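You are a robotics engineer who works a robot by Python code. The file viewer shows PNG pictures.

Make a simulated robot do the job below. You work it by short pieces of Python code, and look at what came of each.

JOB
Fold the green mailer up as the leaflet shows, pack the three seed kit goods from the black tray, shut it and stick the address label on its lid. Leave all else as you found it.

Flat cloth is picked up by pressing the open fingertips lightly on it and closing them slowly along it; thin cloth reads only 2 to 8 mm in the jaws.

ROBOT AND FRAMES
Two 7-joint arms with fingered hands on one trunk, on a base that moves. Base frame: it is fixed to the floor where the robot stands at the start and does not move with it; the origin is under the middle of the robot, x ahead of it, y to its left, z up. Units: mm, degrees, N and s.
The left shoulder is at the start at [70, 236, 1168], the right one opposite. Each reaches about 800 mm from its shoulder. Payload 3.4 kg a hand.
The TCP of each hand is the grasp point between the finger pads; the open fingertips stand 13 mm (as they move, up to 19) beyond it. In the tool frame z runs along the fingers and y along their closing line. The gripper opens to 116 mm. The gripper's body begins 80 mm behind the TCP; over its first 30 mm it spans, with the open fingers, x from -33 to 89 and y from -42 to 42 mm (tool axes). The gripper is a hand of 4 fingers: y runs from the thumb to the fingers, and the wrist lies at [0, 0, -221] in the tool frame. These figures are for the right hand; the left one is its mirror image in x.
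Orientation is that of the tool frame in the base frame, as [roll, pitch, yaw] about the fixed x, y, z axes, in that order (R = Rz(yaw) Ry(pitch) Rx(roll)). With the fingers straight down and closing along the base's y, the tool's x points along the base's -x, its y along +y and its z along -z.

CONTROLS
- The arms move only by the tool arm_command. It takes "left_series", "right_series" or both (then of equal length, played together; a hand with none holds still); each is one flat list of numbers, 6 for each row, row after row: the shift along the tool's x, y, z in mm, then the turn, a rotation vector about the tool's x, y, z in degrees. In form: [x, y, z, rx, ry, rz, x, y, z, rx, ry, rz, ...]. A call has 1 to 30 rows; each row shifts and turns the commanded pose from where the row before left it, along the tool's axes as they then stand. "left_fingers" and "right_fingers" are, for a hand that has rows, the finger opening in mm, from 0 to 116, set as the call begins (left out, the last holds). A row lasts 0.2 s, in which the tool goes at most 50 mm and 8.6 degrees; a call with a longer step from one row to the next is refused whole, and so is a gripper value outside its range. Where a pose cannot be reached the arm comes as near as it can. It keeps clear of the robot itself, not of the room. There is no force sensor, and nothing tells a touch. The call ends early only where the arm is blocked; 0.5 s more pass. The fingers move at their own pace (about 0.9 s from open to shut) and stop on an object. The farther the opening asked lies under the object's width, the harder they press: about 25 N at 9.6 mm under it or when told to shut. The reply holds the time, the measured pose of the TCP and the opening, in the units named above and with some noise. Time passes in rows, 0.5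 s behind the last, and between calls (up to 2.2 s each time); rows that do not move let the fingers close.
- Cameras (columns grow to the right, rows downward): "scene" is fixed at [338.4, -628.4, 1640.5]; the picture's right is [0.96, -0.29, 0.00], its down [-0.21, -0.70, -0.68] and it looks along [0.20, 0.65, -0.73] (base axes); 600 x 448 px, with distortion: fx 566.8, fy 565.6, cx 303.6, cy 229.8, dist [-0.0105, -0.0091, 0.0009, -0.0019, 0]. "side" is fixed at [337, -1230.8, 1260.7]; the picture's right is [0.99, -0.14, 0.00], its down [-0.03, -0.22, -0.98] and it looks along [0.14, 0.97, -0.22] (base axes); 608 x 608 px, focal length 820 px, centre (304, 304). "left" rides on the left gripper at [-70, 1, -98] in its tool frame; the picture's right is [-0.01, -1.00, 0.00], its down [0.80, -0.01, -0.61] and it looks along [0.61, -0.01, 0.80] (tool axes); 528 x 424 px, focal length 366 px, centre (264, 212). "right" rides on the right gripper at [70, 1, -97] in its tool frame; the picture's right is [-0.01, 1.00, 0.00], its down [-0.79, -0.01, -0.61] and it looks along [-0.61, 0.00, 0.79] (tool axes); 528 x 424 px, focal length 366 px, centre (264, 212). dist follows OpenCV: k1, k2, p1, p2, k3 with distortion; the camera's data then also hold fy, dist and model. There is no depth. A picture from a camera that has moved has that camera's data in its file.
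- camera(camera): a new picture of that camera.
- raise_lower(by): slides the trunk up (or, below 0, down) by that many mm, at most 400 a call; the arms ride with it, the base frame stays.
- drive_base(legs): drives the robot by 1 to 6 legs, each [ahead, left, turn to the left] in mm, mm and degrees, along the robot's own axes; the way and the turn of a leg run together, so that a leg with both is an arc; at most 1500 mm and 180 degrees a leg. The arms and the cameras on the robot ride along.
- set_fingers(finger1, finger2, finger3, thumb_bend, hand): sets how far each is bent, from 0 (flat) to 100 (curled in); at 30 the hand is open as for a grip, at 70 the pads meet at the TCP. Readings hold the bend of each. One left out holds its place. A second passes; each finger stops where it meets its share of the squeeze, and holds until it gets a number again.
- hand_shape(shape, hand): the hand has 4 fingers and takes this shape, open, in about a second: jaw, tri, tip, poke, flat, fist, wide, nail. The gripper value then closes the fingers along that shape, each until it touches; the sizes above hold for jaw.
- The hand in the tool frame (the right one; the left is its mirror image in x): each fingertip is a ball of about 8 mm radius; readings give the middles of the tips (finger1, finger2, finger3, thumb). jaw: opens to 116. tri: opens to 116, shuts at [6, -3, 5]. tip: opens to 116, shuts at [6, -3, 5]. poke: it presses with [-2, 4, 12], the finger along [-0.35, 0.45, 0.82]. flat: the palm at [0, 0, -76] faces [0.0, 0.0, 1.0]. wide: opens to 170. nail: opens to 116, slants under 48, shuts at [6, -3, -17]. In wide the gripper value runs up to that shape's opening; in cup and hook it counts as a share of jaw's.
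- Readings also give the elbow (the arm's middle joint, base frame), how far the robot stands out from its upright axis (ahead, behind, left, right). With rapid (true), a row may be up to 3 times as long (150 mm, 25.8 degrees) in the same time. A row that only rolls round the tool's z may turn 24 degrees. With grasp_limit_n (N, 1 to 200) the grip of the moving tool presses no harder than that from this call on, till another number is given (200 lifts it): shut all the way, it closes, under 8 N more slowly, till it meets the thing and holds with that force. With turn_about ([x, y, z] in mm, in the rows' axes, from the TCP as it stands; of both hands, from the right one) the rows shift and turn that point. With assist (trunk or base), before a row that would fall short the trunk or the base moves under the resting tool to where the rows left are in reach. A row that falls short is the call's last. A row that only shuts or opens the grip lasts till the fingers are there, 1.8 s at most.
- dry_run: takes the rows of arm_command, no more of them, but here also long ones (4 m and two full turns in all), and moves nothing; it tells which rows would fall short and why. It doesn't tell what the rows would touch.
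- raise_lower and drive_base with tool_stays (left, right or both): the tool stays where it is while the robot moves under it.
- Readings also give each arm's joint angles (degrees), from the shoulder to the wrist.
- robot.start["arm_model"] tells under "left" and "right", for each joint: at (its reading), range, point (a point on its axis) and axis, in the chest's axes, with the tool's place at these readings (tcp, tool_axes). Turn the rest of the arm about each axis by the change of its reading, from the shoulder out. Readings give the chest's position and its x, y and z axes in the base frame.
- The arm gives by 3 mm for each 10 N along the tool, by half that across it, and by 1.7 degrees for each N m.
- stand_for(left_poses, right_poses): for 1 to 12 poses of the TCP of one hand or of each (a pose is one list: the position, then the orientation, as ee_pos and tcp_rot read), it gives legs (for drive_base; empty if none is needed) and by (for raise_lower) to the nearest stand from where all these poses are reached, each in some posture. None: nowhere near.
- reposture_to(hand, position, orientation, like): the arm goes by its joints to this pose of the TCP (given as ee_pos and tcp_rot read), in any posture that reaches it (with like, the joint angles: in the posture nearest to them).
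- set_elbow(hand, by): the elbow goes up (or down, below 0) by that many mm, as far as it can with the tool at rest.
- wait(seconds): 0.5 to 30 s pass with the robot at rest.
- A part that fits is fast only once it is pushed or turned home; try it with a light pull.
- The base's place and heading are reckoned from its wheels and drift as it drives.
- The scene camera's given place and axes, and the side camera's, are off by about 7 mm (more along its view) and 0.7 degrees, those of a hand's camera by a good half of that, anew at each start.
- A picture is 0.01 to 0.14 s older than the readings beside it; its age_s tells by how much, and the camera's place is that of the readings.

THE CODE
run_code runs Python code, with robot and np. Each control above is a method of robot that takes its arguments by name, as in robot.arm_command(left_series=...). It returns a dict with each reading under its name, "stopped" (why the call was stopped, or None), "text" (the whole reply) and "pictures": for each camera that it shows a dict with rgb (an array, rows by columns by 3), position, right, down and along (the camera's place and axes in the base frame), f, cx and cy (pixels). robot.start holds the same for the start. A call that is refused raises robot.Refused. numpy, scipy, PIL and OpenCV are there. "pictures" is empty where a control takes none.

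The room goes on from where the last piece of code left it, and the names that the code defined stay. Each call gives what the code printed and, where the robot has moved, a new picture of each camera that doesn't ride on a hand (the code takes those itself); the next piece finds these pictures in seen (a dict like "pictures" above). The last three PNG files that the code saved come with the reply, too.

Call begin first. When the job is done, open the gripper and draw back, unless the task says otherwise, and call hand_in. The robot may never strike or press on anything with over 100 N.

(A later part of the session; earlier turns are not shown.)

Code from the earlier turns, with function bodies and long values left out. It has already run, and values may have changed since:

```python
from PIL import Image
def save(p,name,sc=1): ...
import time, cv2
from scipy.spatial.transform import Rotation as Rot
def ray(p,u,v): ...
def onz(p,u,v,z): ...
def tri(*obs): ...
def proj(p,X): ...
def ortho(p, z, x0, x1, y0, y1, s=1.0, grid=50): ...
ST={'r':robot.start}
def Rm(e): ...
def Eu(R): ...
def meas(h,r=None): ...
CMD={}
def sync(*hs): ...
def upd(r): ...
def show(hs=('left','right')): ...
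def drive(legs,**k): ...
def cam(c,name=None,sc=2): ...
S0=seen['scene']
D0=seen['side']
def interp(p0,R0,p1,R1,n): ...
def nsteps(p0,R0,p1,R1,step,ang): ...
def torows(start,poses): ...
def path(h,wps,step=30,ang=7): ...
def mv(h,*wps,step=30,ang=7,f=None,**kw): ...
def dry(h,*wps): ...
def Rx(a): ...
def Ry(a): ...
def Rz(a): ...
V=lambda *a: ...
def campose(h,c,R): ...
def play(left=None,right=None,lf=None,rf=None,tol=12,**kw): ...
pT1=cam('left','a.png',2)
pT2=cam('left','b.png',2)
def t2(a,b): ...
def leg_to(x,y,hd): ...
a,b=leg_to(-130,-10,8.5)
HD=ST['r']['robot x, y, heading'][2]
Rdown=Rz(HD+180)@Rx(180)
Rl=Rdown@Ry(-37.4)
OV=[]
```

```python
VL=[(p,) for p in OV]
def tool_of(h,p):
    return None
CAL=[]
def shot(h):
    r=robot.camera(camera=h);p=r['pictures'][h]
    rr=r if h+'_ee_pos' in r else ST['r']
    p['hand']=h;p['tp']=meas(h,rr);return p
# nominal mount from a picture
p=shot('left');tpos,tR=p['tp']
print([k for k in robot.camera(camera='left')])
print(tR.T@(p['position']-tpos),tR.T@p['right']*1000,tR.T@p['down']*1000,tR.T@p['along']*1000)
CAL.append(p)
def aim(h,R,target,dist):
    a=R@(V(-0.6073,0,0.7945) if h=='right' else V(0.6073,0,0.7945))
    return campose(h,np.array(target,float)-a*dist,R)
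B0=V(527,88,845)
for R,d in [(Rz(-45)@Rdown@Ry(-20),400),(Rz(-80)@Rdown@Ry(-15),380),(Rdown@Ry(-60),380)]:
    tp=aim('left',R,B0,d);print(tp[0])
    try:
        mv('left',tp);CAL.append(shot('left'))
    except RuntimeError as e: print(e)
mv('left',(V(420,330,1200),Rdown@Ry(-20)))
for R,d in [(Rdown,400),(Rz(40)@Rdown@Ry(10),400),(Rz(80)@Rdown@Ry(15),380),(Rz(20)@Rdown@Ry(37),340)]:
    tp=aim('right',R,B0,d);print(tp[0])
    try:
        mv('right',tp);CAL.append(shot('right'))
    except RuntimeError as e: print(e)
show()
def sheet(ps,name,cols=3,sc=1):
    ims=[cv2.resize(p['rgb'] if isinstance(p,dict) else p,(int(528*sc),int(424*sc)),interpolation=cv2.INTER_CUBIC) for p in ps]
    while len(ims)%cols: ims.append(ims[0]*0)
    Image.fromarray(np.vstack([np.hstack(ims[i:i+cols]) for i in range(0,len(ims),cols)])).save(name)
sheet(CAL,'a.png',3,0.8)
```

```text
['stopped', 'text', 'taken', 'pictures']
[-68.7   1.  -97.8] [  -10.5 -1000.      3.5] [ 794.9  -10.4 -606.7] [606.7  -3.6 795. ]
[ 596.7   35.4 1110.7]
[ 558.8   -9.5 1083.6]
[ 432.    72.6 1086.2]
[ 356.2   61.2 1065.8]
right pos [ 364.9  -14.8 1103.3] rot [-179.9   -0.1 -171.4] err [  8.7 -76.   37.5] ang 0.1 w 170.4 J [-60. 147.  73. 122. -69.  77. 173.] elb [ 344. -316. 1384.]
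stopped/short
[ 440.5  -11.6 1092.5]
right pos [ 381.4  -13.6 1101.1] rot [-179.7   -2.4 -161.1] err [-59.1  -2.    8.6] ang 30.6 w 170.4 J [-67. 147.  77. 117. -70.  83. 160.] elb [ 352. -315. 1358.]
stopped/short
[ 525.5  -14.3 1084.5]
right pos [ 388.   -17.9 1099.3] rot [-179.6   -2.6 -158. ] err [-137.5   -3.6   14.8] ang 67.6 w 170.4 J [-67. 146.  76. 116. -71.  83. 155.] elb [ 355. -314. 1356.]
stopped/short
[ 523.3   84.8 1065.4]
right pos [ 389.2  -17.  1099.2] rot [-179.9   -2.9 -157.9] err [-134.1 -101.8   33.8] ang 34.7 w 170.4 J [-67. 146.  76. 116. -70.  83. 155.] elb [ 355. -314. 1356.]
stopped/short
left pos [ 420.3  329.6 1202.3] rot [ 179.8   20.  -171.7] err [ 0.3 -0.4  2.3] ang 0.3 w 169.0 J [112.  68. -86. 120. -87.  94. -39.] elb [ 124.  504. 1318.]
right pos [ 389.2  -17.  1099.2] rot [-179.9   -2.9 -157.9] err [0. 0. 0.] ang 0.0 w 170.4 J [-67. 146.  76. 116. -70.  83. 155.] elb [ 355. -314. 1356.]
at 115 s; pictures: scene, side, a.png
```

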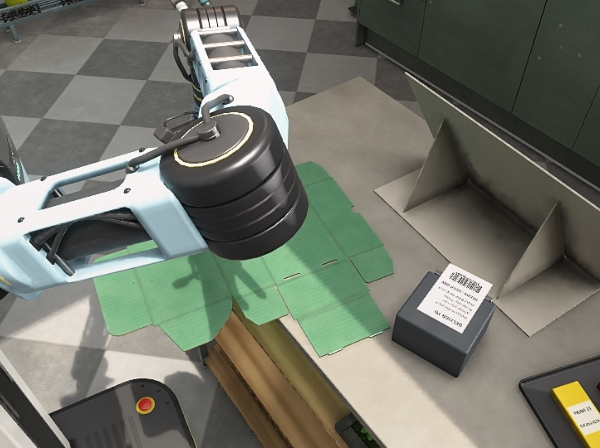

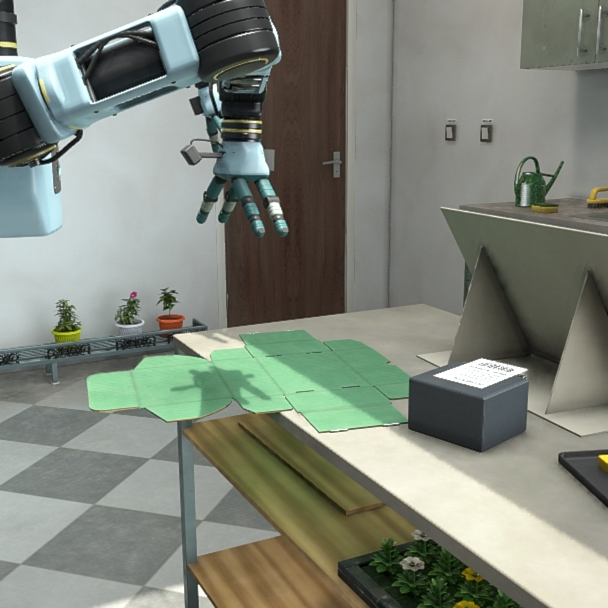

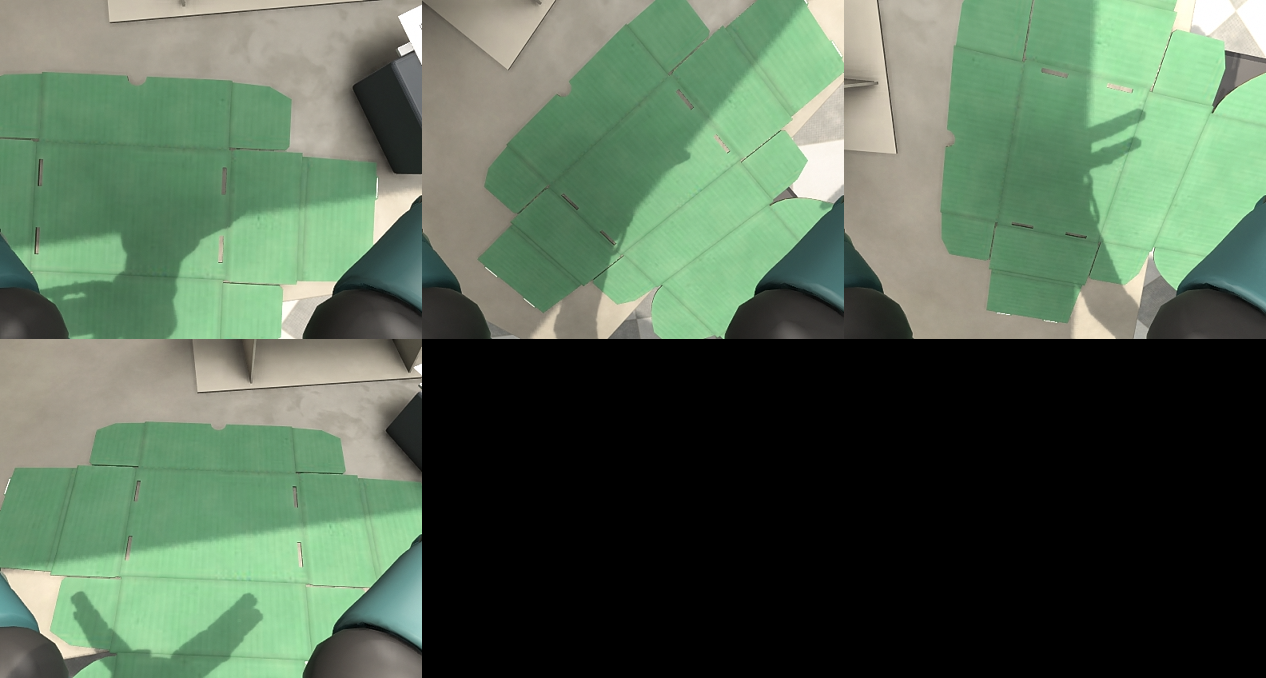

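```python
from scipy.optimize import least_squares
AM=robot.start['arm_model']
def chest(r=None):
    r=r or ST['r']; return np.array(r['chest position'],float),np.array(r['chest axes'],float)
def rod(a,t):
    K=np.array([[0,-a[2],a[1]],[a[2],0,-a[0]],[-a[1],a[0],0]]);return np.eye(3)+np.sin(t)*K+(1-np.cos(t))*K@K
AMn={h:dict(at=np.array(AM[h]['at']),pt=np.array(AM[h]['point']),ax=np.array([np.array(a)/np.linalg.norm(a) for a in AM[h]['axis']]),rng=np.array(AM[h]['range']),tcp=np.array(AM[h]['tcp']),T=np.array(AM[h]['tool_axes'])) for h in AM}
def fk_c(h,q,full=False):
    m=AMn[h];R=np.eye(3);t=np.zeros(3);pts=[];axs=[]
    for i in range(7):
        pts.append(R@m['pt'][i]+t);axs.append(R@m['ax'][i])
        Ri=rod(m['ax'][i],np.radians(q[i]-m['at'][i]))
        t=R@(m['pt'][i]-Ri@m['pt'][i])+t;R=R@Ri
    o=(R@m['tcp']+t,R@m['T'])
    return o+(np.array(pts),np.array(axs)) if full else o
cp,cA=chest()
for h in ('left','right'):
    p,R=fk_c(h,ST['r'][h+'_joint angles'])
    print(h,cp+cA@p,cp+cA.T@p,Eu(cA@R),meas(h)[0],Eu(meas(h)[1]))
print(cA*100)
for h in ('left','right'):
    p,R,pts,axs=fk_c(h,np.zeros(7),True);print(h,p,R.round(2));print(pts);print(axs.round(2))
```

```text
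left [ 495.4  196.4 1205.5] [ 417.5  330.2 1202.8] [179.7  20.1 171.1] [ 420.3  329.6 1202.3] [ 179.8   20.  -171.7]
right [ 365.1 -126.6 1101.5] [ 387.2  -17.1 1099.8] [-180.   -3. -175.] [ 389.2  -17.  1099.2] [-179.9   -2.9 -157.9]
[[ 98.9  14.8  -0.2]
 [-14.8  98.9  -0.1]
 [  0.2   0.1 100. ]]
left [  69.2  236.1 -798.3] [[ 0.  1.  0.]
 [ 1. -0.  0.]
 [ 0.  0. -1.]]
[[  67.2  169.2    0.2]
 [  67.2  236.1    0.2]
 [  67.4  236.2  -81.9]
 [  96.6  236.1 -273.3]
 [  68.2  236.1 -370.6]
 [  68.7  236.1 -576.9]
 [  68.8  236.1 -631.9]]
[[ 0. -1.  0.]
 [ 1.  0.  0.]
 [-0.  0.  1.]
 [-0. -1.  0.]
 [-0.  0.  1.]
 [-0. -1.  0.]
 [-0.  0.  1.]]
right [  69.1 -236.1 -798.1] [[ 0.  1.  0.]
 [ 1. -0.  0.]
 [ 0.  0. -1.]]
[[  67.2 -169.1    0.3]
 [  67.2 -236.     0.3]
 [  67.5 -236.   -81.7]
 [  96.5 -236.  -273.1]
 [  68.  -236.  -370.4]
 [  68.5 -236.  -576.7]
 [  68.7 -236.  -631.7]]
[[ 0. -1.  0.]
 [-1. -0. -0.]
 [ 0. -0. -1.]
 [ 0. -1.  0.]
 [ 0. -0. -1.]
 [-0. -1.  0.]
 [ 0. -0. -1.]]
at 115 s; pictures: none, as the robot has not moved
```

```python
def fk(h,q,ch=None):
    cp,cA=ch or chest();p,R,pts,axs=fk_c(h,q,True)
    return cp+cA.T@p,cA.T@R,cp+pts@cA,axs@cA
def ik(h,p,R,q0,ch=None,it=60,center=0.0):
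    q=np.array(q0,float);rng=AMn[h]['rng'];lo,hi=rng[:,0]+2,rng[:,1]-2;mid=(lo+hi)/2
    for k in range(it):
        P,Q,pts,axs=fk(h,q,ch)
        e=np.r_[(p-P)/200,Rot.from_matrix(R@Q.T).as_rotvec()]
        J=np.vstack([np.cross(axs,P-pts).T/200,axs.T])
        z=(q-mid)/((hi-lo)/2)
        w=1/(1+20*np.abs(z)**8)
        Jw=J*w;Ji=w[:,None]*(Jw.T@np.linalg.inv(Jw@Jw.T+1e-4*np.eye(6)))
        dq=Ji@e
        if center and k<it-10: dq+=(np.eye(7)-np.linalg.pinv(J)@J)@(-center*z**5)
        m=np.abs(dq).max()
        if m>0.3: dq*=0.3/m
        q=np.clip(q+np.degrees(dq),lo,hi)
        if not center and np.linalg.norm(e)<1e-3: break
    P,Q,pts,_=fk(h,q,ch)
    err=np.linalg.norm(p-P)+np.degrees(Rot.from_matrix(R@Q.T).magnitude())*3
    return q,err,pts
def iks(h,p,R,ch=None,n=12,seed=0):
    rs=np.random.RandomState(seed);rng=AMn[h]['rng'];out=[]
    for k in range(n):
        q0=np.array(ST['r'][h+'_joint angles']) if k==0 else rng[:,0]+(rng[:,1]-rng[:,0])*(0.15+0.7*rs.rand(7))
        q,e,pts=ik(h,np.array(p,float),R,q0,ch,80,0.3)
        if e<2:
            mg=np.min(np.minimum(q-rng[:,0],rng[:,1]-q))
            if not any(np.abs(q-o[1]).max()<15 for o in out): out.append((mg,q,pts[3]))
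    return sorted(out,key=lambda o:-o[0])
def repost(h,p,R,like=None):
    a=dict(hand=h,position=[float(x) for x in p],orientation=[float(x) for x in Eu(R)])
    if like is not None: a['like']=[float(x) for x in like]
    r=upd(robot.reposture_to(**a));sync(h);return r
RdownR=Rz(HD)@Rx(180)
mv('right',(V(400,-250,1200),Rdown))
tp=(V(480,-230,1200),RdownR@Ry(20))
for o in iks('right',*tp): print(o)
repost('right',*tp,like=[100,50,-80,110,-85,94,-35]);show()
for R,d in [(RdownR@Ry(37),400),(Rz(45)@RdownR@Ry(20),400),(Rz(80)@RdownR@Ry(15),380),(RdownR@Ry(60),380)]:
    tp=aim('right',R,B0,d);print(tp[0])
    mv('right',tp);CAL.append(shot('right'))
sheet(CAL[4:],'a.png',2,1)
```

```text
(np.float64(21.335075523708653), array([ -5.7, 117.6,  23.3, 122.7, -70.9,  73.2, -48.7]), array([ 184.6, -449.7, 1403.2]))
(np.float64(21.326678989051857), array([ -6. , 117.3,  23.7, 122.7, 108.8, -73.5, 131.4]), array([ 185.2, -450.3, 1401.8]))
(np.float64(19.27419926780449), array([108. ,  77. , -81.9, 122.7, -86.7,  95.7, -44.2]), array([ 231.3, -466. , 1301.2]))
left pos [ 420.8  327.9 1202.1] rot [ 179.7   20.2 -171.8] err [ 0.8 -2.1  2.1] ang 0.5 w 169.0 J [112.  69. -88. 120. -88.  93. -39.] elb [ 120.  506. 1323.]
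right pos [ 479.1 -230.4 1200.8] rot [-179.9  -19.8    8.8] err [0. 0. 0.] ang 0.0 w 170.4 J [ 81.  76. -53. 124. -91. 101. -44.] elb [ 241. -464. 1277.]
[ 532.    89.8 1125.4]
[ 577.8  158.6 1111.6]
[ 528.5  190.3 1084.5]
[ 430.9   74.5 1086.7]
at 131 s; pictures: scene, side, a.png
```

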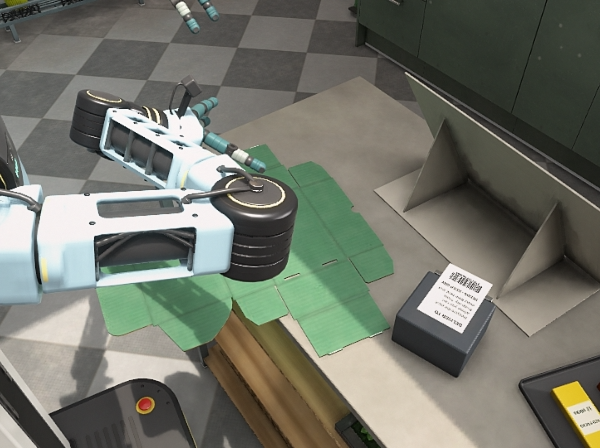

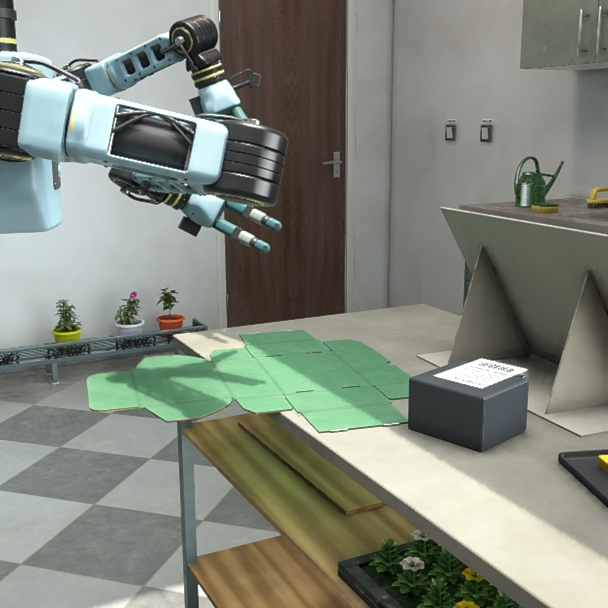

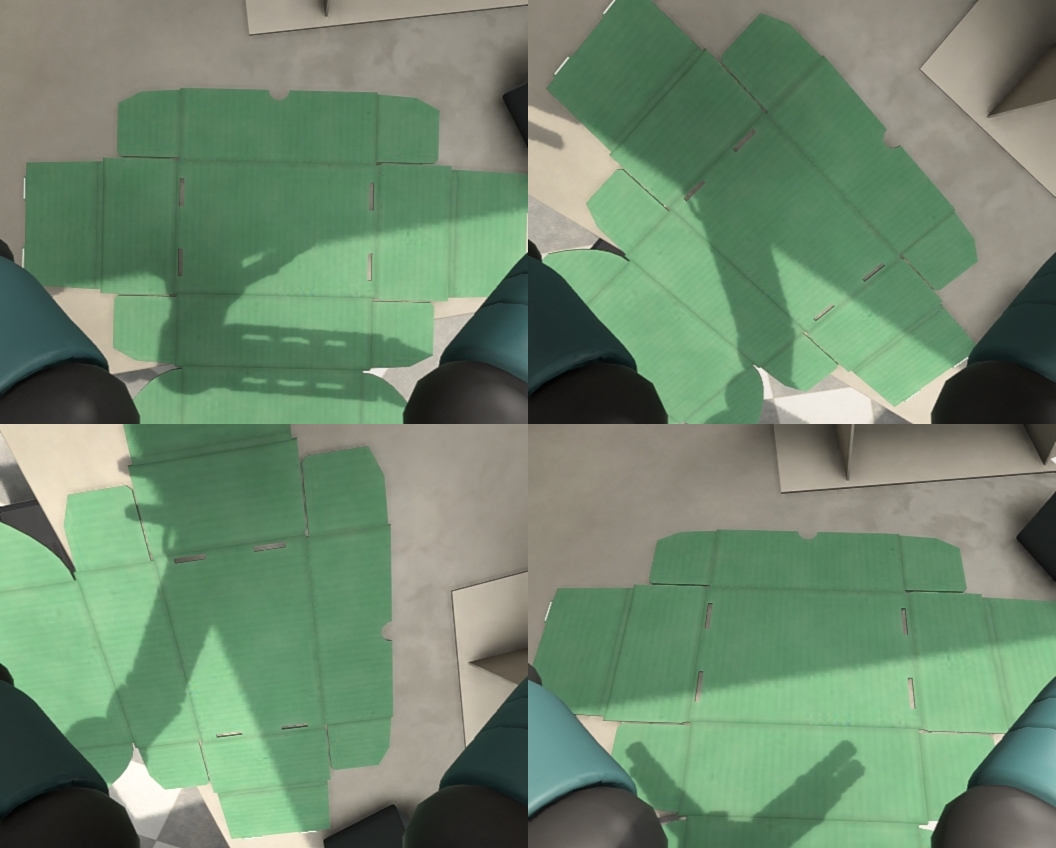

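```python
mv('right',(V(450,-270,1200),RdownR@Ry(20)))
for p in OV: p['hand']='left'
ALL=OV+CAL[1:]
def green(rgb):
    f=rgb.astype(np.float32)+3; return np.clip(((f[...,1]-f[...,0])/(f[...,1]+f[...,0]))/0.2,0,1)
lm_px=[(401,147),(723,162),(145,264),(134,464),(969,300),(961,501),(271,258),(261,481),(843,285),(833,507),(399,317),(393,433),(711,331),(706,448),(562,168),(297,172),(825,193),(279,576),(808,597),(390,606),(700,620)]
Z0=845.
LM=np.array([onz(OV[0],a/2-0.25,b/2-0.25,Z0) for a,b in lm_px])
def patch(p,c,half,res=0.5):
    g=np.arange(-half,half+1e-6,res);X,Y=np.meshgrid(g,g,indexing='ij')
    Pn=np.stack([X.ravel()+c[0],Y.ravel()+c[1],np.full(X.size,c[2])],1)
    uv=proj(p,Pn).reshape(X.shape+(2,)).astype(np.float32)
    H,W=p['rgb'].shape[:2]
    ok=uv[...,0].min()>0 and uv[...,0].max()<W-1 and uv[...,1].min()>0 and uv[...,1].max()<H-1
    if 'g' not in p: p['g']=green(p['rgb'])
    return cv2.remap(p['g'],uv[...,0],uv[...,1],cv2.INTER_LINEAR),ok
def match(p,ref,c,sr=12,half=18):
    T,ok=patch(ref,c,half);I,_=patch(p,c,half+sr);_,ok2=patch(p,c,half)
    if not(ok and ok2): return None
    m=cv2.matchTemplate(cv2.GaussianBlur(I,(0,0),1.5),cv2.GaussianBlur(T,(0,0),1.5),cv2.TM_CCOEFF_NORMED)
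    i,j=np.unravel_index(m.argmax(),m.shape)
    if m.max()<0.85 or min(i,j)==0 or max(i,j)==m.shape[0]-1: return None
    di=(m[i-1,j]-m[i+1,j])/(2*(m[i-1,j]-2*m[i,j]+m[i+1,j]));dj=(m[i,j-1]-m[i,j+1])/(2*(m[i,j-1]-2*m[i,j]+m[i,j+1]))
    return proj(p,c+V((i+di)*.5-sr,(j+dj)*.5-sr,0))[0]
OBS=[]
for k,p in enumerate(ALL):
    n=0
    for j,c in enumerate(LM):
        if j in (0,1,6,7,8,9): continue
        uv=match(p,OV[0],c)
        if uv is not None: OBS.append((k,j,uv));n+=1
    print(k,n,end=' | ')
def corr(p,x):
    q=dict(p);A=np.stack([p['right'],p['down'],p['along']],1)
    q['position']=np.array(p['position'])+A@x[:3];B=A@Rot.from_rotvec(np.radians(x[3:6])).as_matrix()
    q['right'],q['down'],q['along']=B.T;return q
def resid(x):
    cs={'left':x[:6],'right':x[6:12]};z=x[12];L_=x[13:13+2*len(LM)].reshape(-1,2);jit=x[13+2*len(LM):].reshape(-1,6)
    Q=[corr(corr(p,cs[p['hand']]),jit[k]) for k,p in enumerate(ALL)]
    r=[(proj(Q[k],np.r_[L_[j],z])[0]-uv)/0.4 for k,j,uv in OBS]
    return np.r_[np.concatenate(r),x[:3]/3,x[3:6]/0.35,x[6:9]/3,x[9:12]/0.35,(L_-LM[:,:2]).ravel()/30,(jit/V(.5,.5,.5,.1,.1,.1)).ravel()]
x0=np.r_[np.zeros(12),Z0,LM[:,:2].ravel(),np.zeros(6*len(ALL))]
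sol=least_squares(resid,x0,loss='soft_l1',x_scale='jac');x=sol.x
print();print(np.round(x[:13],2).tolist());print('rms',np.sqrt(np.mean(resid(x)[:2*len(OBS)]**2))*0.4)
cov=np.linalg.inv(sol.jac.T@sol.jac);print(np.sqrt(np.diag(cov))[:13].round(2).tolist())
print(x[13+2*len(LM):].reshape(-1,6).round(2).tolist())
```

```text
right pos [ 442.   -30.8 1121.8] rot [179.7 -47.8   8.3] err [ -8.  239.2 -78.2] ang 27.8 w 170.4 J [  97.   43.  -94.  144. -134.   96.   11.] elb [ 352. -351. 1289.]
Traceback (most recent call last):
  File "code20", line 2, in <module>
    mv('right',(V(450,-270,1200),RdownR@Ry(20)))
    ~~^^^^^^^^^^^^^^^^^^^^^^^^^^^^^^^^^^^^^^^^^^
  File "code8", line 37, in mv
    return play(**{h:ps,h[0]+'f':f},**kw)
  File "code11", line 18, in play
    show([h for h,_,_ in act]); sync(*[h for h,_,_ in act]); raise RuntimeError('stopped/short')
                                                             ^^^^^^^^^^^^^^^^^^^^^^^^^^^^^^^^^^^
RuntimeError: stopped/short
at 133 s; pictures: scene, side
```

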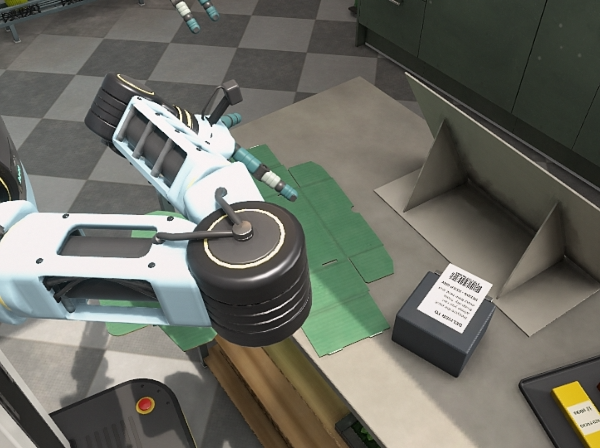

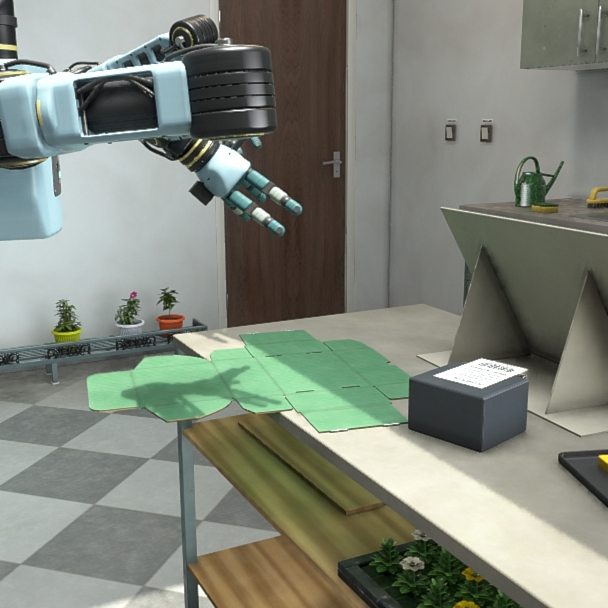

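```python
mv('right',(V(540,-80,1150),RdownR@Ry(35)),(V(520,-270,1200),RdownR@Ry(20)))
for p in OV: p['hand']='left'
ALL=OV+CAL[1:]
def green(rgb):
    f=rgb.astype(np.float32)+3; return np.clip(((f[...,1]-f[...,0])/(f[...,1]+f[...,0]))/0.2,0,1)
lm_px=[(401,147),(723,162),(145,264),(134,464),(969,300),(961,501),(271,258),(261,481),(843,285),(833,507),(399,317),(393,433),(711,331),(706,448),(562,168),(297,172),(825,193),(279,576),(808,597),(390,606),(700,620)]
Z0=845.
LM=np.array([onz(OV[0],a/2-0.25,b/2-0.25,Z0) for a,b in lm_px])
def patch(p,c,half,res=0.5):
    g=np.arange(-half,half+1e-6,res);X,Y=np.meshgrid(g,g,indexing='ij')
    Pn=np.stack([X.ravel()+c[0],Y.ravel()+c[1],np.full(X.size,c[2])],1)
    uv=proj(p,Pn).reshape(X.shape+(2,)).astype(np.float32)
    H,W=p['rgb'].shape[:2]
    ok=uv[...,0].min()>0 and uv[...,0].max()<W-1 and uv[...,1].min()>0 and uv[...,1].max()<H-1
    if 'g' not in p: p['g']=green(p['rgb'])
    return cv2.remap(p['g'],uv[...,0],uv[...,1],cv2.INTER_LINEAR),ok
def match(p,ref,c,sr=12,half=18):
    T,ok=patch(ref,c,half);I,_=patch(p,c,half+sr);_,ok2=patch(p,c,half)
    if not(ok and ok2): return None
    m=cv2.matchTemplate(cv2.GaussianBlur(I,(0,0),1.5),cv2.GaussianBlur(T,(0,0),1.5),cv2.TM_CCOEFF_NORMED)
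    i,j=np.unravel_index(m.argmax(),m.shape)
    if m.max()<0.85 or min(i,j)==0 or max(i,j)==m.shape[0]-1: return None
    di=(m[i-1,j]-m[i+1,j])/(2*(m[i-1,j]-2*m[i,j]+m[i+1,j]));dj=(m[i,j-1]-m[i,j+1])/(2*(m[i,j-1]-2*m[i,j]+m[i,j+1]))
    return proj(p,c+V((i+di)*.5-sr,(j+dj)*.5-sr,0))[0]
OBS=[]
for k,p in enumerate(ALL):
    n=0
    for j,c in enumerate(LM):
        if j in (0,1,6,7,8,9): continue
        uv=match(p,OV[0],c)
        if uv is not None: OBS.append((k,j,uv));n+=1
    print(k,n,end=' | ')
def corr(p,x):
    q=dict(p);A=np.stack([p['right'],p['down'],p['along']],1)
    q['position']=np.array(p['position'])+A@x[:3];B=A@Rot.from_rotvec(np.radians(x[3:6])).as_matrix()
    q['right'],q['down'],q['along']=B.T;return q
def resid(x):
    cs={'left':x[:6],'right':x[6:12]};z=x[12];L_=x[13:13+2*len(LM)].reshape(-1,2);jit=x[13+2*len(LM):].reshape(-1,6)
    Q=[corr(corr(p,cs[p['hand']]),jit[k]) for k,p in enumerate(ALL)]
    r=[(proj(Q[k],np.r_[L_[j],z])[0]-uv)/0.4 for k,j,uv in OBS]
    return np.r_[np.concatenate(r),x[:3]/3,x[3:6]/0.35,x[6:9]/3,x[9:12]/0.35,(L_-LM[:,:2]).ravel()/30,(jit/V(.5,.5,.5,.1,.1,.1)).ravel()]
x0=np.r_[np.zeros(12),Z0,LM[:,:2].ravel(),np.zeros(6*len(ALL))]
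sol=least_squares(resid,x0,loss='soft_l1',x_scale='jac');x=sol.x
print();print(np.round(x[:13],2).tolist());print('rms',np.sqrt(np.mean(resid(x)[:2*len(OBS)]**2))*0.4)
cov=np.linalg.inv(sol.jac.T@sol.jac);print(np.sqrt(np.diag(cov))[:13].round(2).tolist())
print(x[13+2*len(LM):].reshape(-1,6).round(2).tolist())
```

```text
0 15 | 1 6 | 2 7 | 3 12 | 4 12 | 5 9 | 6 10 | 7 11 | 8 12 | 9 9 | 
[4.58, 2.79, 4.86, -0.21, 0.0, 0.02, -0.78, -0.23, 0.35, -0.18, 0.2, 0.01, 851.79]
rms 0.49607891640291507
[0.82, 0.88, 1.57, 0.11, 0.11, 0.16, 0.91, 0.92, 1.55, 0.12, 0.12, 0.16, 1.15]
[[-0.06, -0.13, -0.19, 0.03, -0.02, -0.02], [-0.04, 0.37, 0.15, -0.09, -0.01, 0.01], [0.15, -0.06, -0.0, 0.02, 0.06, -0.03], [-0.38, -0.08, -0.43, 0.07, -0.1, 0.01], [0.66, 0.08, 0.6, -0.0, 0.11, 0.01], [-0.06, -0.05, 0.05, -0.05, -0.02, 0.01], [-0.15, -0.44, -0.17, 0.08, -0.03, 0.06], [0.23, -0.1, 0.74, 0.06, 0.09, -0.09], [-0.1, 0.37, -0.11, -0.06, -0.05, -0.0], [0.01, 0.13, -0.14, -0.11, 0.03, 0.02]]
at 136 s; pictures: scene, side
```

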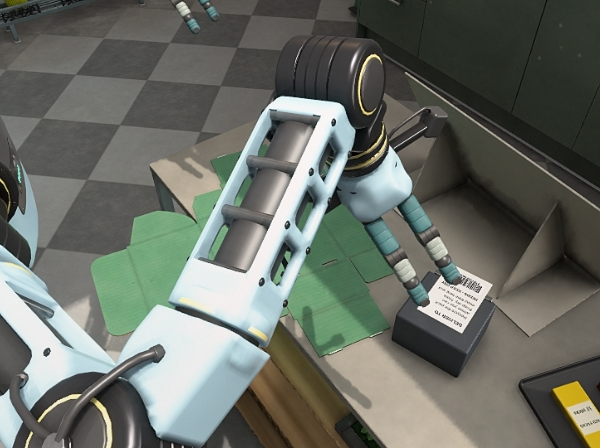

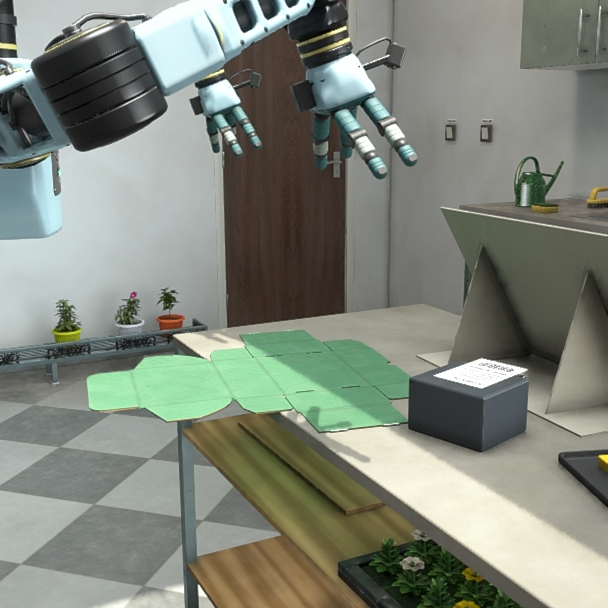

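```python
CORR={'left':x[:6].copy(),'right':x[6:12].copy()};ZB=x[12]
LMf=np.c_[x[13:13+2*len(LM)].reshape(-1,2),np.full(len(LM),ZB)]
ALLc=[corr(p,CORR[p['hand']]) for p in ALL]
sl=LMf[10:14];print(sl)
Bc=sl.mean(0);ey=(sl[0]+sl[1]-sl[2]-sl[3]);ey/=np.linalg.norm(ey);ex=np.cross(ey,[0,0,1]);BH=np.degrees(np.arctan2(ex[1],ex[0]));print(Bc,BH)
def toB(X): return (np.array(X)-Bc)@Rz(BH)
def frB(*a):
    a=np.array(a[0] if len(a)==1 else a,float); return Bc+a@Rz(BH).T
def orthoB(p,z,x0,x1,y0,y1,s=2,grid=20,lab=None):
    q=dict(p);q['position']=toB(p['position'])
    for k in('right','down','along'): q[k]=Rz(BH).T@p[k]
    return ortho(q,z,x0,x1,y0,y1,s,grid)
# fixed cameras
for nm,p in (('scene',S0),('side',D0)):
    q=dict(p);q.pop('g',None)
    xx=np.zeros(6)
    for it in range(3):
        qq=corr(q,xx);ob=[]
        for j,c in enumerate(LMf):
            if j in (0,1,6,7,8,9): continue
            uv=match(qq,ALLc[0],c,sr=35 if it==0 else 12,half=26) if j not in range(10,14) else None
            if uv is not None: ob.append((c,uv))
        print(nm,len(ob),[ (onz(qq,*uv,ZB)-c)[:2].round().tolist() for c,uv in ob])
        if len(ob)<4: break
        f=lambda y: np.r_[np.concatenate([(proj(corr(q,y),c)[0]-uv)/0.6 for c,uv in ob]),y[:3]/20,y[3:]/1.5]
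        xx=least_squares(f,xx,loss='soft_l1').x
    print(xx.round(2).tolist());CORR[nm]=xx
Image.fromarray(orthoB(ALLc[0],0,-260,200,-290,290,2.2)).save('a.png')
```

```text
[[536.1 178.6 851.8]
 [461.5 170.6 851.8]
 [559.3 -22.9 851.8]
 [483.5 -31.5 851.8]]
[510.1  73.7 851.8] 6.378273168753162
scene 11 [[3.0, 2.0], [-26.0, 27.0], [19.0, 11.0], [-21.0, 34.0], [10.0, 9.0], [5.0, 6.0], [15.0, 11.0], [9.0, -2.0], [-13.0, -23.0], [11.0, 2.0], [17.0, -4.0]]
scene 11 [[-2.0, -1.0], [-1.0, -1.0], [3.0, 1.0], [4.0, 1.0], [-0.0, -1.0], [-1.0, -1.0], [1.0, 0.0], [1.0, -1.0], [3.0, -0.0], [2.0, 4.0], [2.0, -6.0]]
scene 11 [[-0.0, 0.0], [-0.0, -0.0], [0.0, 0.0], [0.0, 1.0], [0.0, -0.0], [-0.0, 0.0], [0.0, 0.0], [0.0, 0.0], [-0.0, 0.0], [1.0, 5.0], [-1.0, -5.0]]
[-30.97, 7.45, -17.2, 0.07, 1.13, 1.48]
side 11 [[13.0, -10.0], [-34.0, -11.0], [26.0, -4.0], [24.0, -7.0], [19.0, -4.0], [15.0, -6.0], [-2.0, -7.0], [-5.0, 33.0], [21.0, -10.0], [17.0, -13.0], [22.0, -19.0]]
side 10 [[0.0, 0.0], [0.0, -3.0], [2.0, 2.0], [1.0, 1.0], [0.0, 1.0], [0.0, 2.0], [2.0, -3.0], [-0.0, -0.0], [2.0, 0.0], [2.0, -7.0]]
side 10 [[-0.0, 1.0], [-0.0, -0.0], [1.0, 0.0], [-0.0, 1.0], [-0.0, -1.0], [-1.0, 1.0], [0.0, 0.0], [-1.0, 1.0], [1.0, 4.0], [1.0, -6.0]]
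[-45.83, 1.7, 7.91, 0.13, 1.14, 0.62]
at 136 s; pictures: a.png
```

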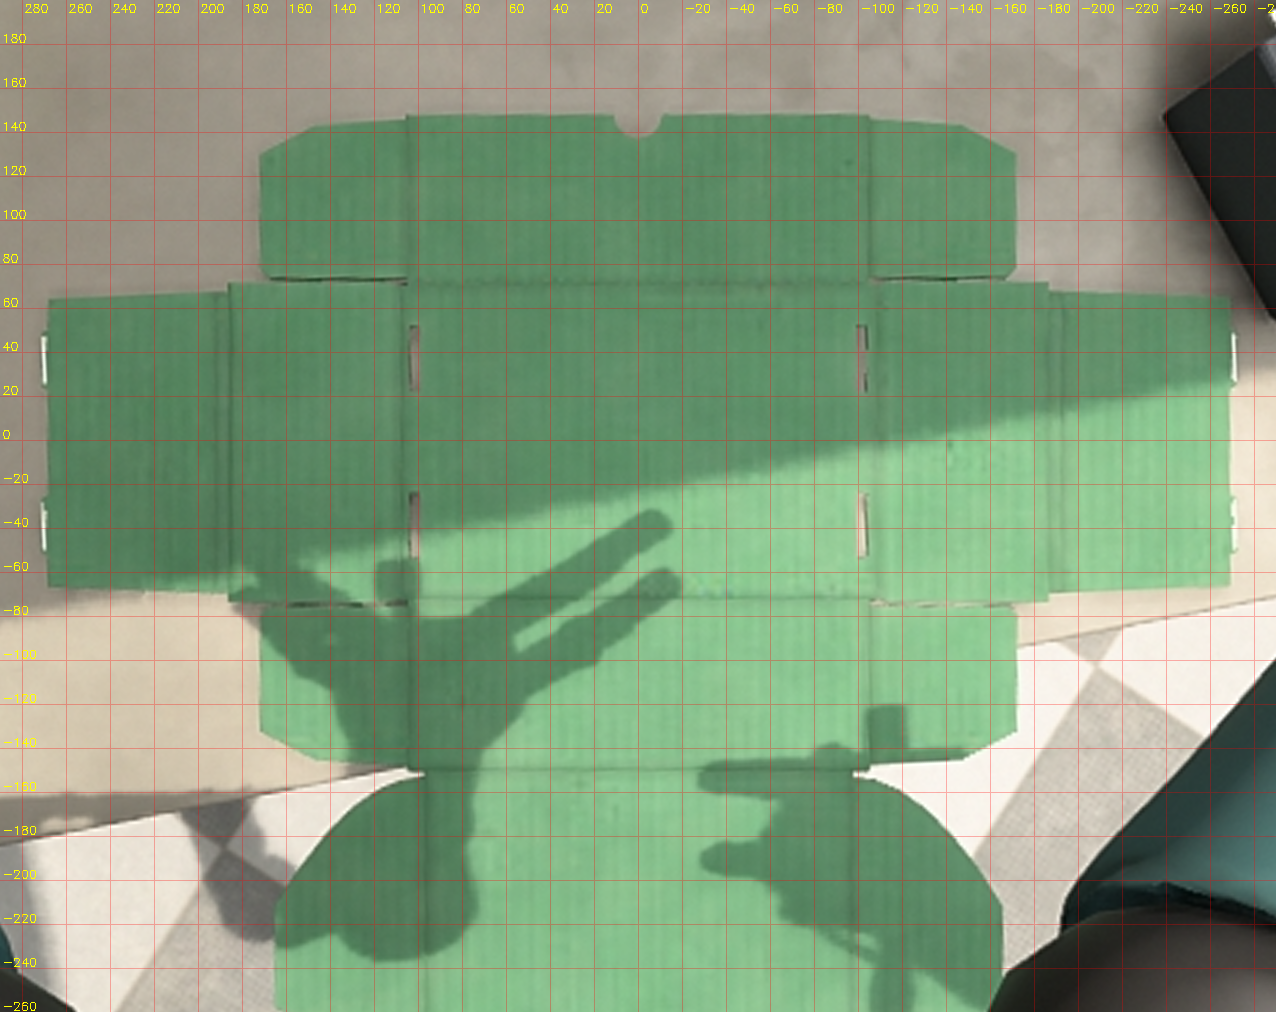

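```python
def shot(h,name=None,sc=2):
    p=robot.camera(camera=h)['pictures'][h];p=corr(p,CORR[h]);p['hand']=h
    if name: save(p,name,sc)
    return p
def check(h,poses,verbose=True):
    q=np.array(ST['r'][h+'_joint angles'],float);worst=0;rng=AMn[h]['rng'];mg=999
    for i,(p,R) in enumerate(poses):
        q,e,pts=ik(h,p,R,q,it=25,center=0.1)
        m=np.minimum(q-rng[:,0],rng[:,1]-q)
        if m.min()<mg: mg=m.min();wj=(i,int(m.argmin())+1)
        if e>3:
            print(h,'IK fails at',i,'of',len(poses),p,q.round(),round(e));return False
    if verbose: print(h,'ok margin',round(mg),wj,q.round(),'elb',pts[3])
    return True
def Rzx(z,xh):
    z=np.array(z,float);z/=np.linalg.norm(z);xh=np.array(xh,float);xh=xh-z*(xh@z);xh/=np.linalg.norm(xh)
    return np.stack([xh,np.cross(z,xh),z],1)
Rh=Rzx([1,1,0],[0,0,1])
tr=(V(540,0,1040),Rh)
check('right',path('right',[tr]))
tl=campose('left',V(510,-30,1370),Rz(-53)@Rdown@Ry(-37.4));print(tl[0])
check('left',path('left',[(V(480,250,1260),Rdown@Ry(-30)),tl]))
Image.fromarray(orthoB(corr(S0,CORR['scene']),0,-400,260,-380,420,1.4,50)).save('a.png')
```

```text
right ok margin 7 (6, 4) [  -2.   31.  -25.  115. -129.    9. -113.] elb [ 147.  -348.5 1026.8]
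[ 512.1  -33.5 1249.6]
left ok margin 22 (0, 6) [109.  16. -83.  91. -88.  67. -63.] elb [ 286.1  329.6 1358. ]
at 136 s; pictures: a.png
```

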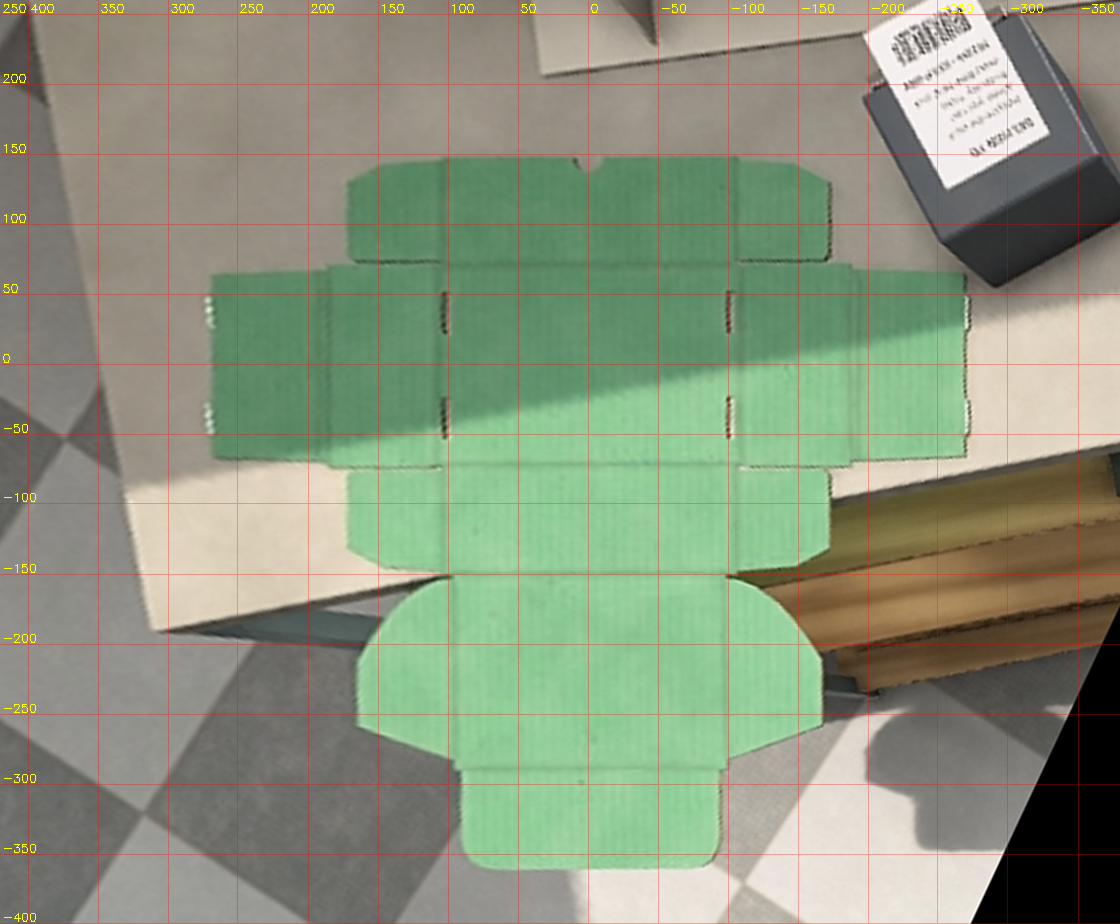

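```python
mv('right',(V(560,-120,1120),RdownR@Ry(55)),tr)
mv('left',(V(480,250,1260),Rdown@Ry(-30)),tl)
def hold(h,f=None,n=1,**k): return play(**{h:[CMD[h]]*n,h[0]+'f':f},**k)
def shape(h,s): return upd(robot.hand_shape(shape=s,hand=h))
HS={}
def rec(nm):
    r=ST['r'];p=shot('left');P,R=meas('right')
    q=dict(p);q['position']=R.T@(p['position']-P)
    for k in('right','down','along'): q[k]=R.T@p[k]
    # ortho on tool plane x=19 : map (z,y,x)
    M=np.array([[0,0,1],[0,-1,0],[1,0,0]],float)
    for k in('position','right','down','along'): q[k]=M@q[k]
    im=ortho(q,19,-130,40,-90,90,2.0,20)
    cv2.putText(im,nm,(100,40),0,0.7,(255,255,255),2)
    HS[nm]=im;print(nm,r['right_gripper_width'],r['right_bend'],r['right_fingertips'])
shape('right','jaw');rec('jaw116')
for w in (60,25,0): hold('right',w,3);rec('jaw%d'%w)
shape('right','nail');
for w in (60,40,20,0): hold('right',w,3);rec('nail%d'%w)
for s in ('flat','poke','fist'): shape('right',s);rec(s)
shape('right','tip');hold('right',0,3);rec('tip0')
ims=list(HS.values())
Image.fromarray(np.vstack([np.hstack(ims[i:i+4]) for i in range(0,12,4)])).save('a.png')
```

```text
right pos [ 551.5  -92.3 1102.6] rot [-175.7  -62.5   13.4] err [ 11.5 -92.3  62.6] ang 38.6 w 170.4 J [  73.   68.  -87.  137. -164.   61.   -9.] elb [ 270. -442. 1234.]
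Traceback (most recent call last):
  File "code24", line 2, in <module>
    mv('right',(V(560,-120,1120),RdownR@Ry(55)),tr)
    ~~^^^^^^^^^^^^^^^^^^^^^^^^^^^^^^^^^^^^^^^^^^^^^
  File "code8", line 37, in mv
    return play(**{h:ps,h[0]+'f':f},**kw)
  File "code11", line 18, in play
    show([h for h,_,_ in act]); sync(*[h for h,_,_ in act]); raise RuntimeError('stopped/short')
                                                             ^^^^^^^^^^^^^^^^^^^^^^^^^^^^^^^^^^^
RuntimeError: stopped/short
at 138 s; pictures: scene, side
```

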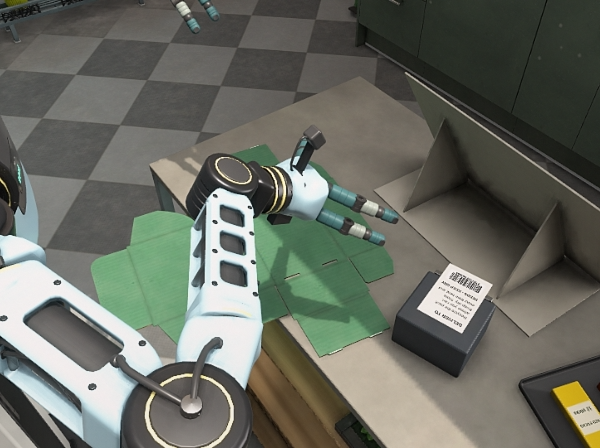

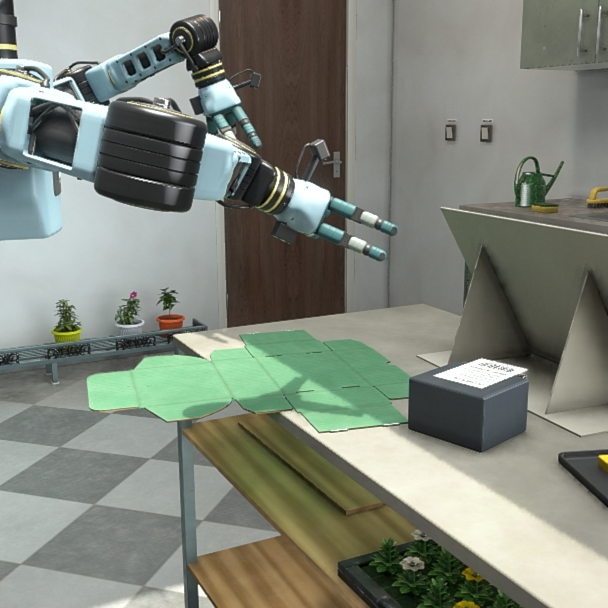

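```python
def dr(h,poses,quiet=False):
    ok=True
    k=max(1,int(np.ceil(len(poses)/30)));ps=poses[::-1][::k][::-1]
    t=robot.dry_run(**{h+'_series':torows(CMD[h],ps)})['text']
    ok='every row is in reach' in t
    if not ok and not quiet: print(t.split('\n')[0][:500])
    return ok
def go(h,*wps,step=30,ang=7,f=None,**kw):
    ps=path(h,wps,step,ang)
    if not dr(h,ps): raise RuntimeError('dry run failed')
    return play(**{h:ps,h[0]+'f':f},**kw)
def hold(h,f=None,n=1,**k): return play(**{h:[CMD[h]]*n,h[0]+'f':f},**k)
def shape(h,s): return upd(robot.hand_shape(shape=s,hand=h))
P,R=meas('right')
tl=campose('left',P+R@V(290,0,-90),Rz(-20)@Rdown@Ry(-25));print(tl[0])
go('left',(V(520,200,1280),Rdown@Ry(-25)),tl)
HS={}
def rec(nm):
    r=ST['r'];p=shot('left');P,R=meas('right')
    q=dict(p);q['position']=R.T@(p['position']-P)
    for k in('right','down','along'): q[k]=R.T@p[k]
    M=np.array([[0,0,1],[0,-1,0],[1,0,0]],float)
    for k in('position','right','down','along'): q[k]=M@q[k]
    im=ortho(q,19,-130,40,-90,90,2.0,20)
    cv2.putText(im,nm,(100,40),0,0.7,(255,255,255),2)
    HS[nm]=im;print(nm,r['right_gripper_width'],r['right_bend'],r['right_fingertips'])
shape('right','jaw');rec('jaw116')
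for w in (60,25,0): hold('right',w,3);rec('jaw%d'%w)
shape('right','nail');
for w in (60,40,20,0): hold('right',w,3);rec('nail%d'%w)
for s in ('flat','poke','fist'): shape('right',s);rec(s)
shape('right','tip');hold('right',0,3);rec('tip0')
ims=list(HS.values())
Image.fromarray(np.vstack([np.hstack(ims[i:i+4]) for i in range(0,12,4)])).save('a.png')
```

```text
[ 584.1  -82.9 1282.9]
left hand would fall short: row 17 (row 17: the arm would meet the robot's body; short by 27.0 mm and 2.0 degrees; the last pose is in reach with the trunk moved by 100.0 mm; with assist the robot looks for a place from which the rows are in reach)
Traceback (most recent call last):
  File "code25", line 17, in <module>
    go('left',(V(520,200,1280),Rdown@Ry(-25)),tl)
    ~~^^^^^^^^^^^^^^^^^^^^^^^^^^^^^^^^^^^^^^^^^^^
  File "code25", line 11, in go
    if not dr(h,ps): raise RuntimeError('dry run failed')
                     ^^^^^^^^^^^^^^^^^^^^^^^^^^^^^^^^^^^^
RuntimeError: dry run failed
at 138 s; pictures: scene, side
```

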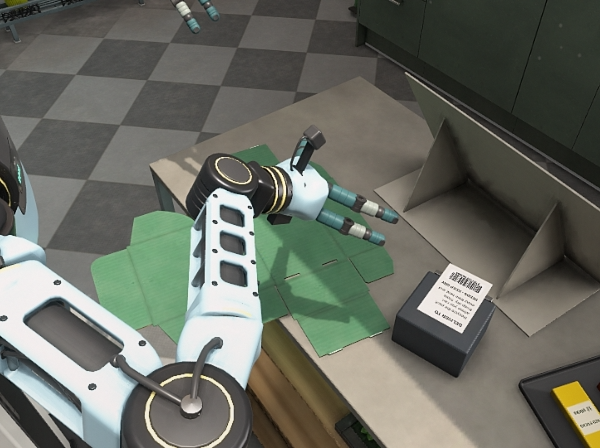

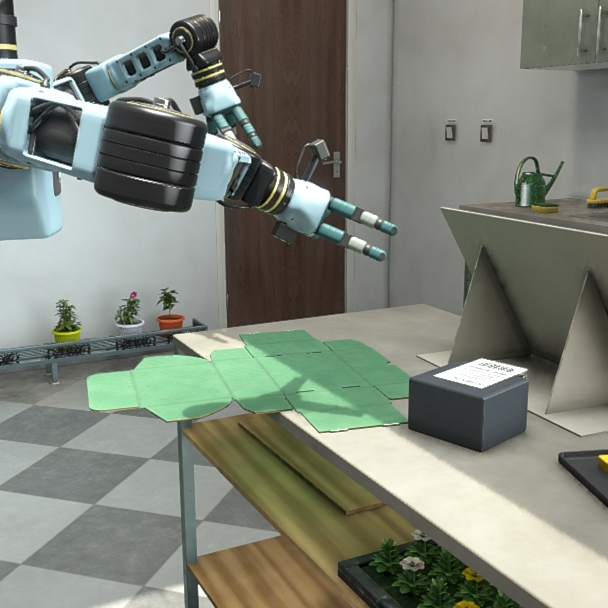

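```python
go('right',(V(570,20,1030),Rz(25)@RdownR@Ry(55)))
P,R=meas('right')
for d,yaw,pit in [(300,-20,-25),(300,-40,-30),(280,0,-30),(260,-20,-35)]:
    tl=campose('left',P+R@V(d,0,-80),Rz(yaw)@Rdown@Ry(pit));print(tl[0])
    ps=path('left',[(V(520,230,1260),Rdown@Ry(-25)),tl])
    if dr('left',ps): play(left=ps);break
HS={}
def rec(nm):
    r=ST['r'];p=shot('left');P,R=meas('right')
    q=dict(p);q['position']=R.T@(p['position']-P)
    for k in('right','down','along'): q[k]=R.T@p[k]
    M=np.array([[0,0,1],[0,-1,0],[1,0,0]],float)
    for k in('position','right','down','along'): q[k]=M@q[k]
    im=ortho(q,19,-130,40,-90,90,2.0,20)
    cv2.putText(im,nm,(100,40),0,0.7,(255,255,255),2)
    HS[nm]=im;print(nm,r['right_gripper_width'],r['right_bend'],r['right_fingertips'])
shape('right','jaw');rec('jaw116')
for w in (60,25,0): hold('right',w,3);rec('jaw%d'%w)
shape('right','nail');
for w in (60,40,20,0): hold('right',w,3);rec('nail%d'%w)
for s in ('flat','poke','fist'): shape('right',s);rec(s)
shape('right','tip');hold('right',0,3);rec('tip0')
ims=list(HS.values())
Image.fromarray(np.vstack([np.hstack(ims[i:i+4]) for i in range(0,12,4)])).save('a.png')
```

```text
[ 639.7   84.  1203.8]
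jaw116 116.1 [28.0, 28.0, 28.0, 29.0] [[18.5, 67.9, 3.5], [-19.5, 67.4, 3.7], [-19.2, -67.6, 4.4], [18.5, -67.5, 4.3]]
jaw60 60.1 [49.0, 49.0, 49.0, 49.0] [[18.7, 37.7, 5.2], [-19.0, 38.1, 5.1], [-19.4, -38.4, 4.3], [19.0, -37.6, 4.9]]
jaw25 24.0 [62.0, 62.0, 62.0, 62.0] [[19.5, 19.7, 4.1], [-18.5, 20.0, 4.0], [-19.2, -20.1, 4.2], [19.4, -20.8, 5.0]]
jaw0 0.0 [71.0, 72.0, 71.0, 70.0] [[19.2, 7.0, 3.9], [-18.8, 3.4, 3.6], [-19.7, -6.6, 3.8], [18.8, -2.8, 2.9]]
nail60 60.6 [50.0, 50.0, 50.0, 48.0] [[19.2, 37.9, -6.5], [-18.7, 37.8, -5.7], [-18.9, -38.0, -5.6], [18.7, -38.5, -6.1]]
nail40 39.9 [60.0, 60.0, 61.0, 48.0] [[19.3, 26.1, -15.3], [-18.9, 26.2, -16.9], [-19.3, -25.5, -15.1], [19.4, -25.4, -16.1]]
nail20 20.0 [68.0, 68.0, 69.0, 48.0] [[19.4, 17.6, -16.8], [-19.3, 17.8, -17.2], [-18.8, -17.8, -17.8], [18.0, -18.6, -17.0]]
nail0 0.2 [77.0, 77.0, 77.0, 57.0] [[18.9, 5.1, -18.6], [-18.7, 4.9, -18.2], [-18.7, -5.1, -19.2], [19.1, -3.5, -18.7]]
flat 0.2 [51.0, 65.0, 65.0, 0.0] [[19.4, 30.2, 15.0], [-19.6, 9.4, 13.4], [-19.5, -10.5, 12.3], [18.3, 19.9, 2.4]]
poke 0.2 [73.0, 73.0, 73.0, 23.0] [[19.0, 10.6, -17.9], [-18.8, 12.4, -19.5], [-18.9, -11.9, -18.7], [2.2, 2.2, 5.6]]
fist 0.2 [79.0, 65.0, 74.0, 70.0] [[19.3, -14.1, 2.4], [-19.3, 10.2, 11.6], [-19.0, 2.6, 6.9], [7.9, -0.6, 6.2]]
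tip0 0.4 [71.0, 71.0, 72.0, 70.0] [[19.1, 6.8, 5.4], [-19.2, 5.0, 4.1], [-18.4, -5.3, 4.0], [18.7, -3.1, 3.0]]
at 166 s; pictures: scene, side, a.png
```

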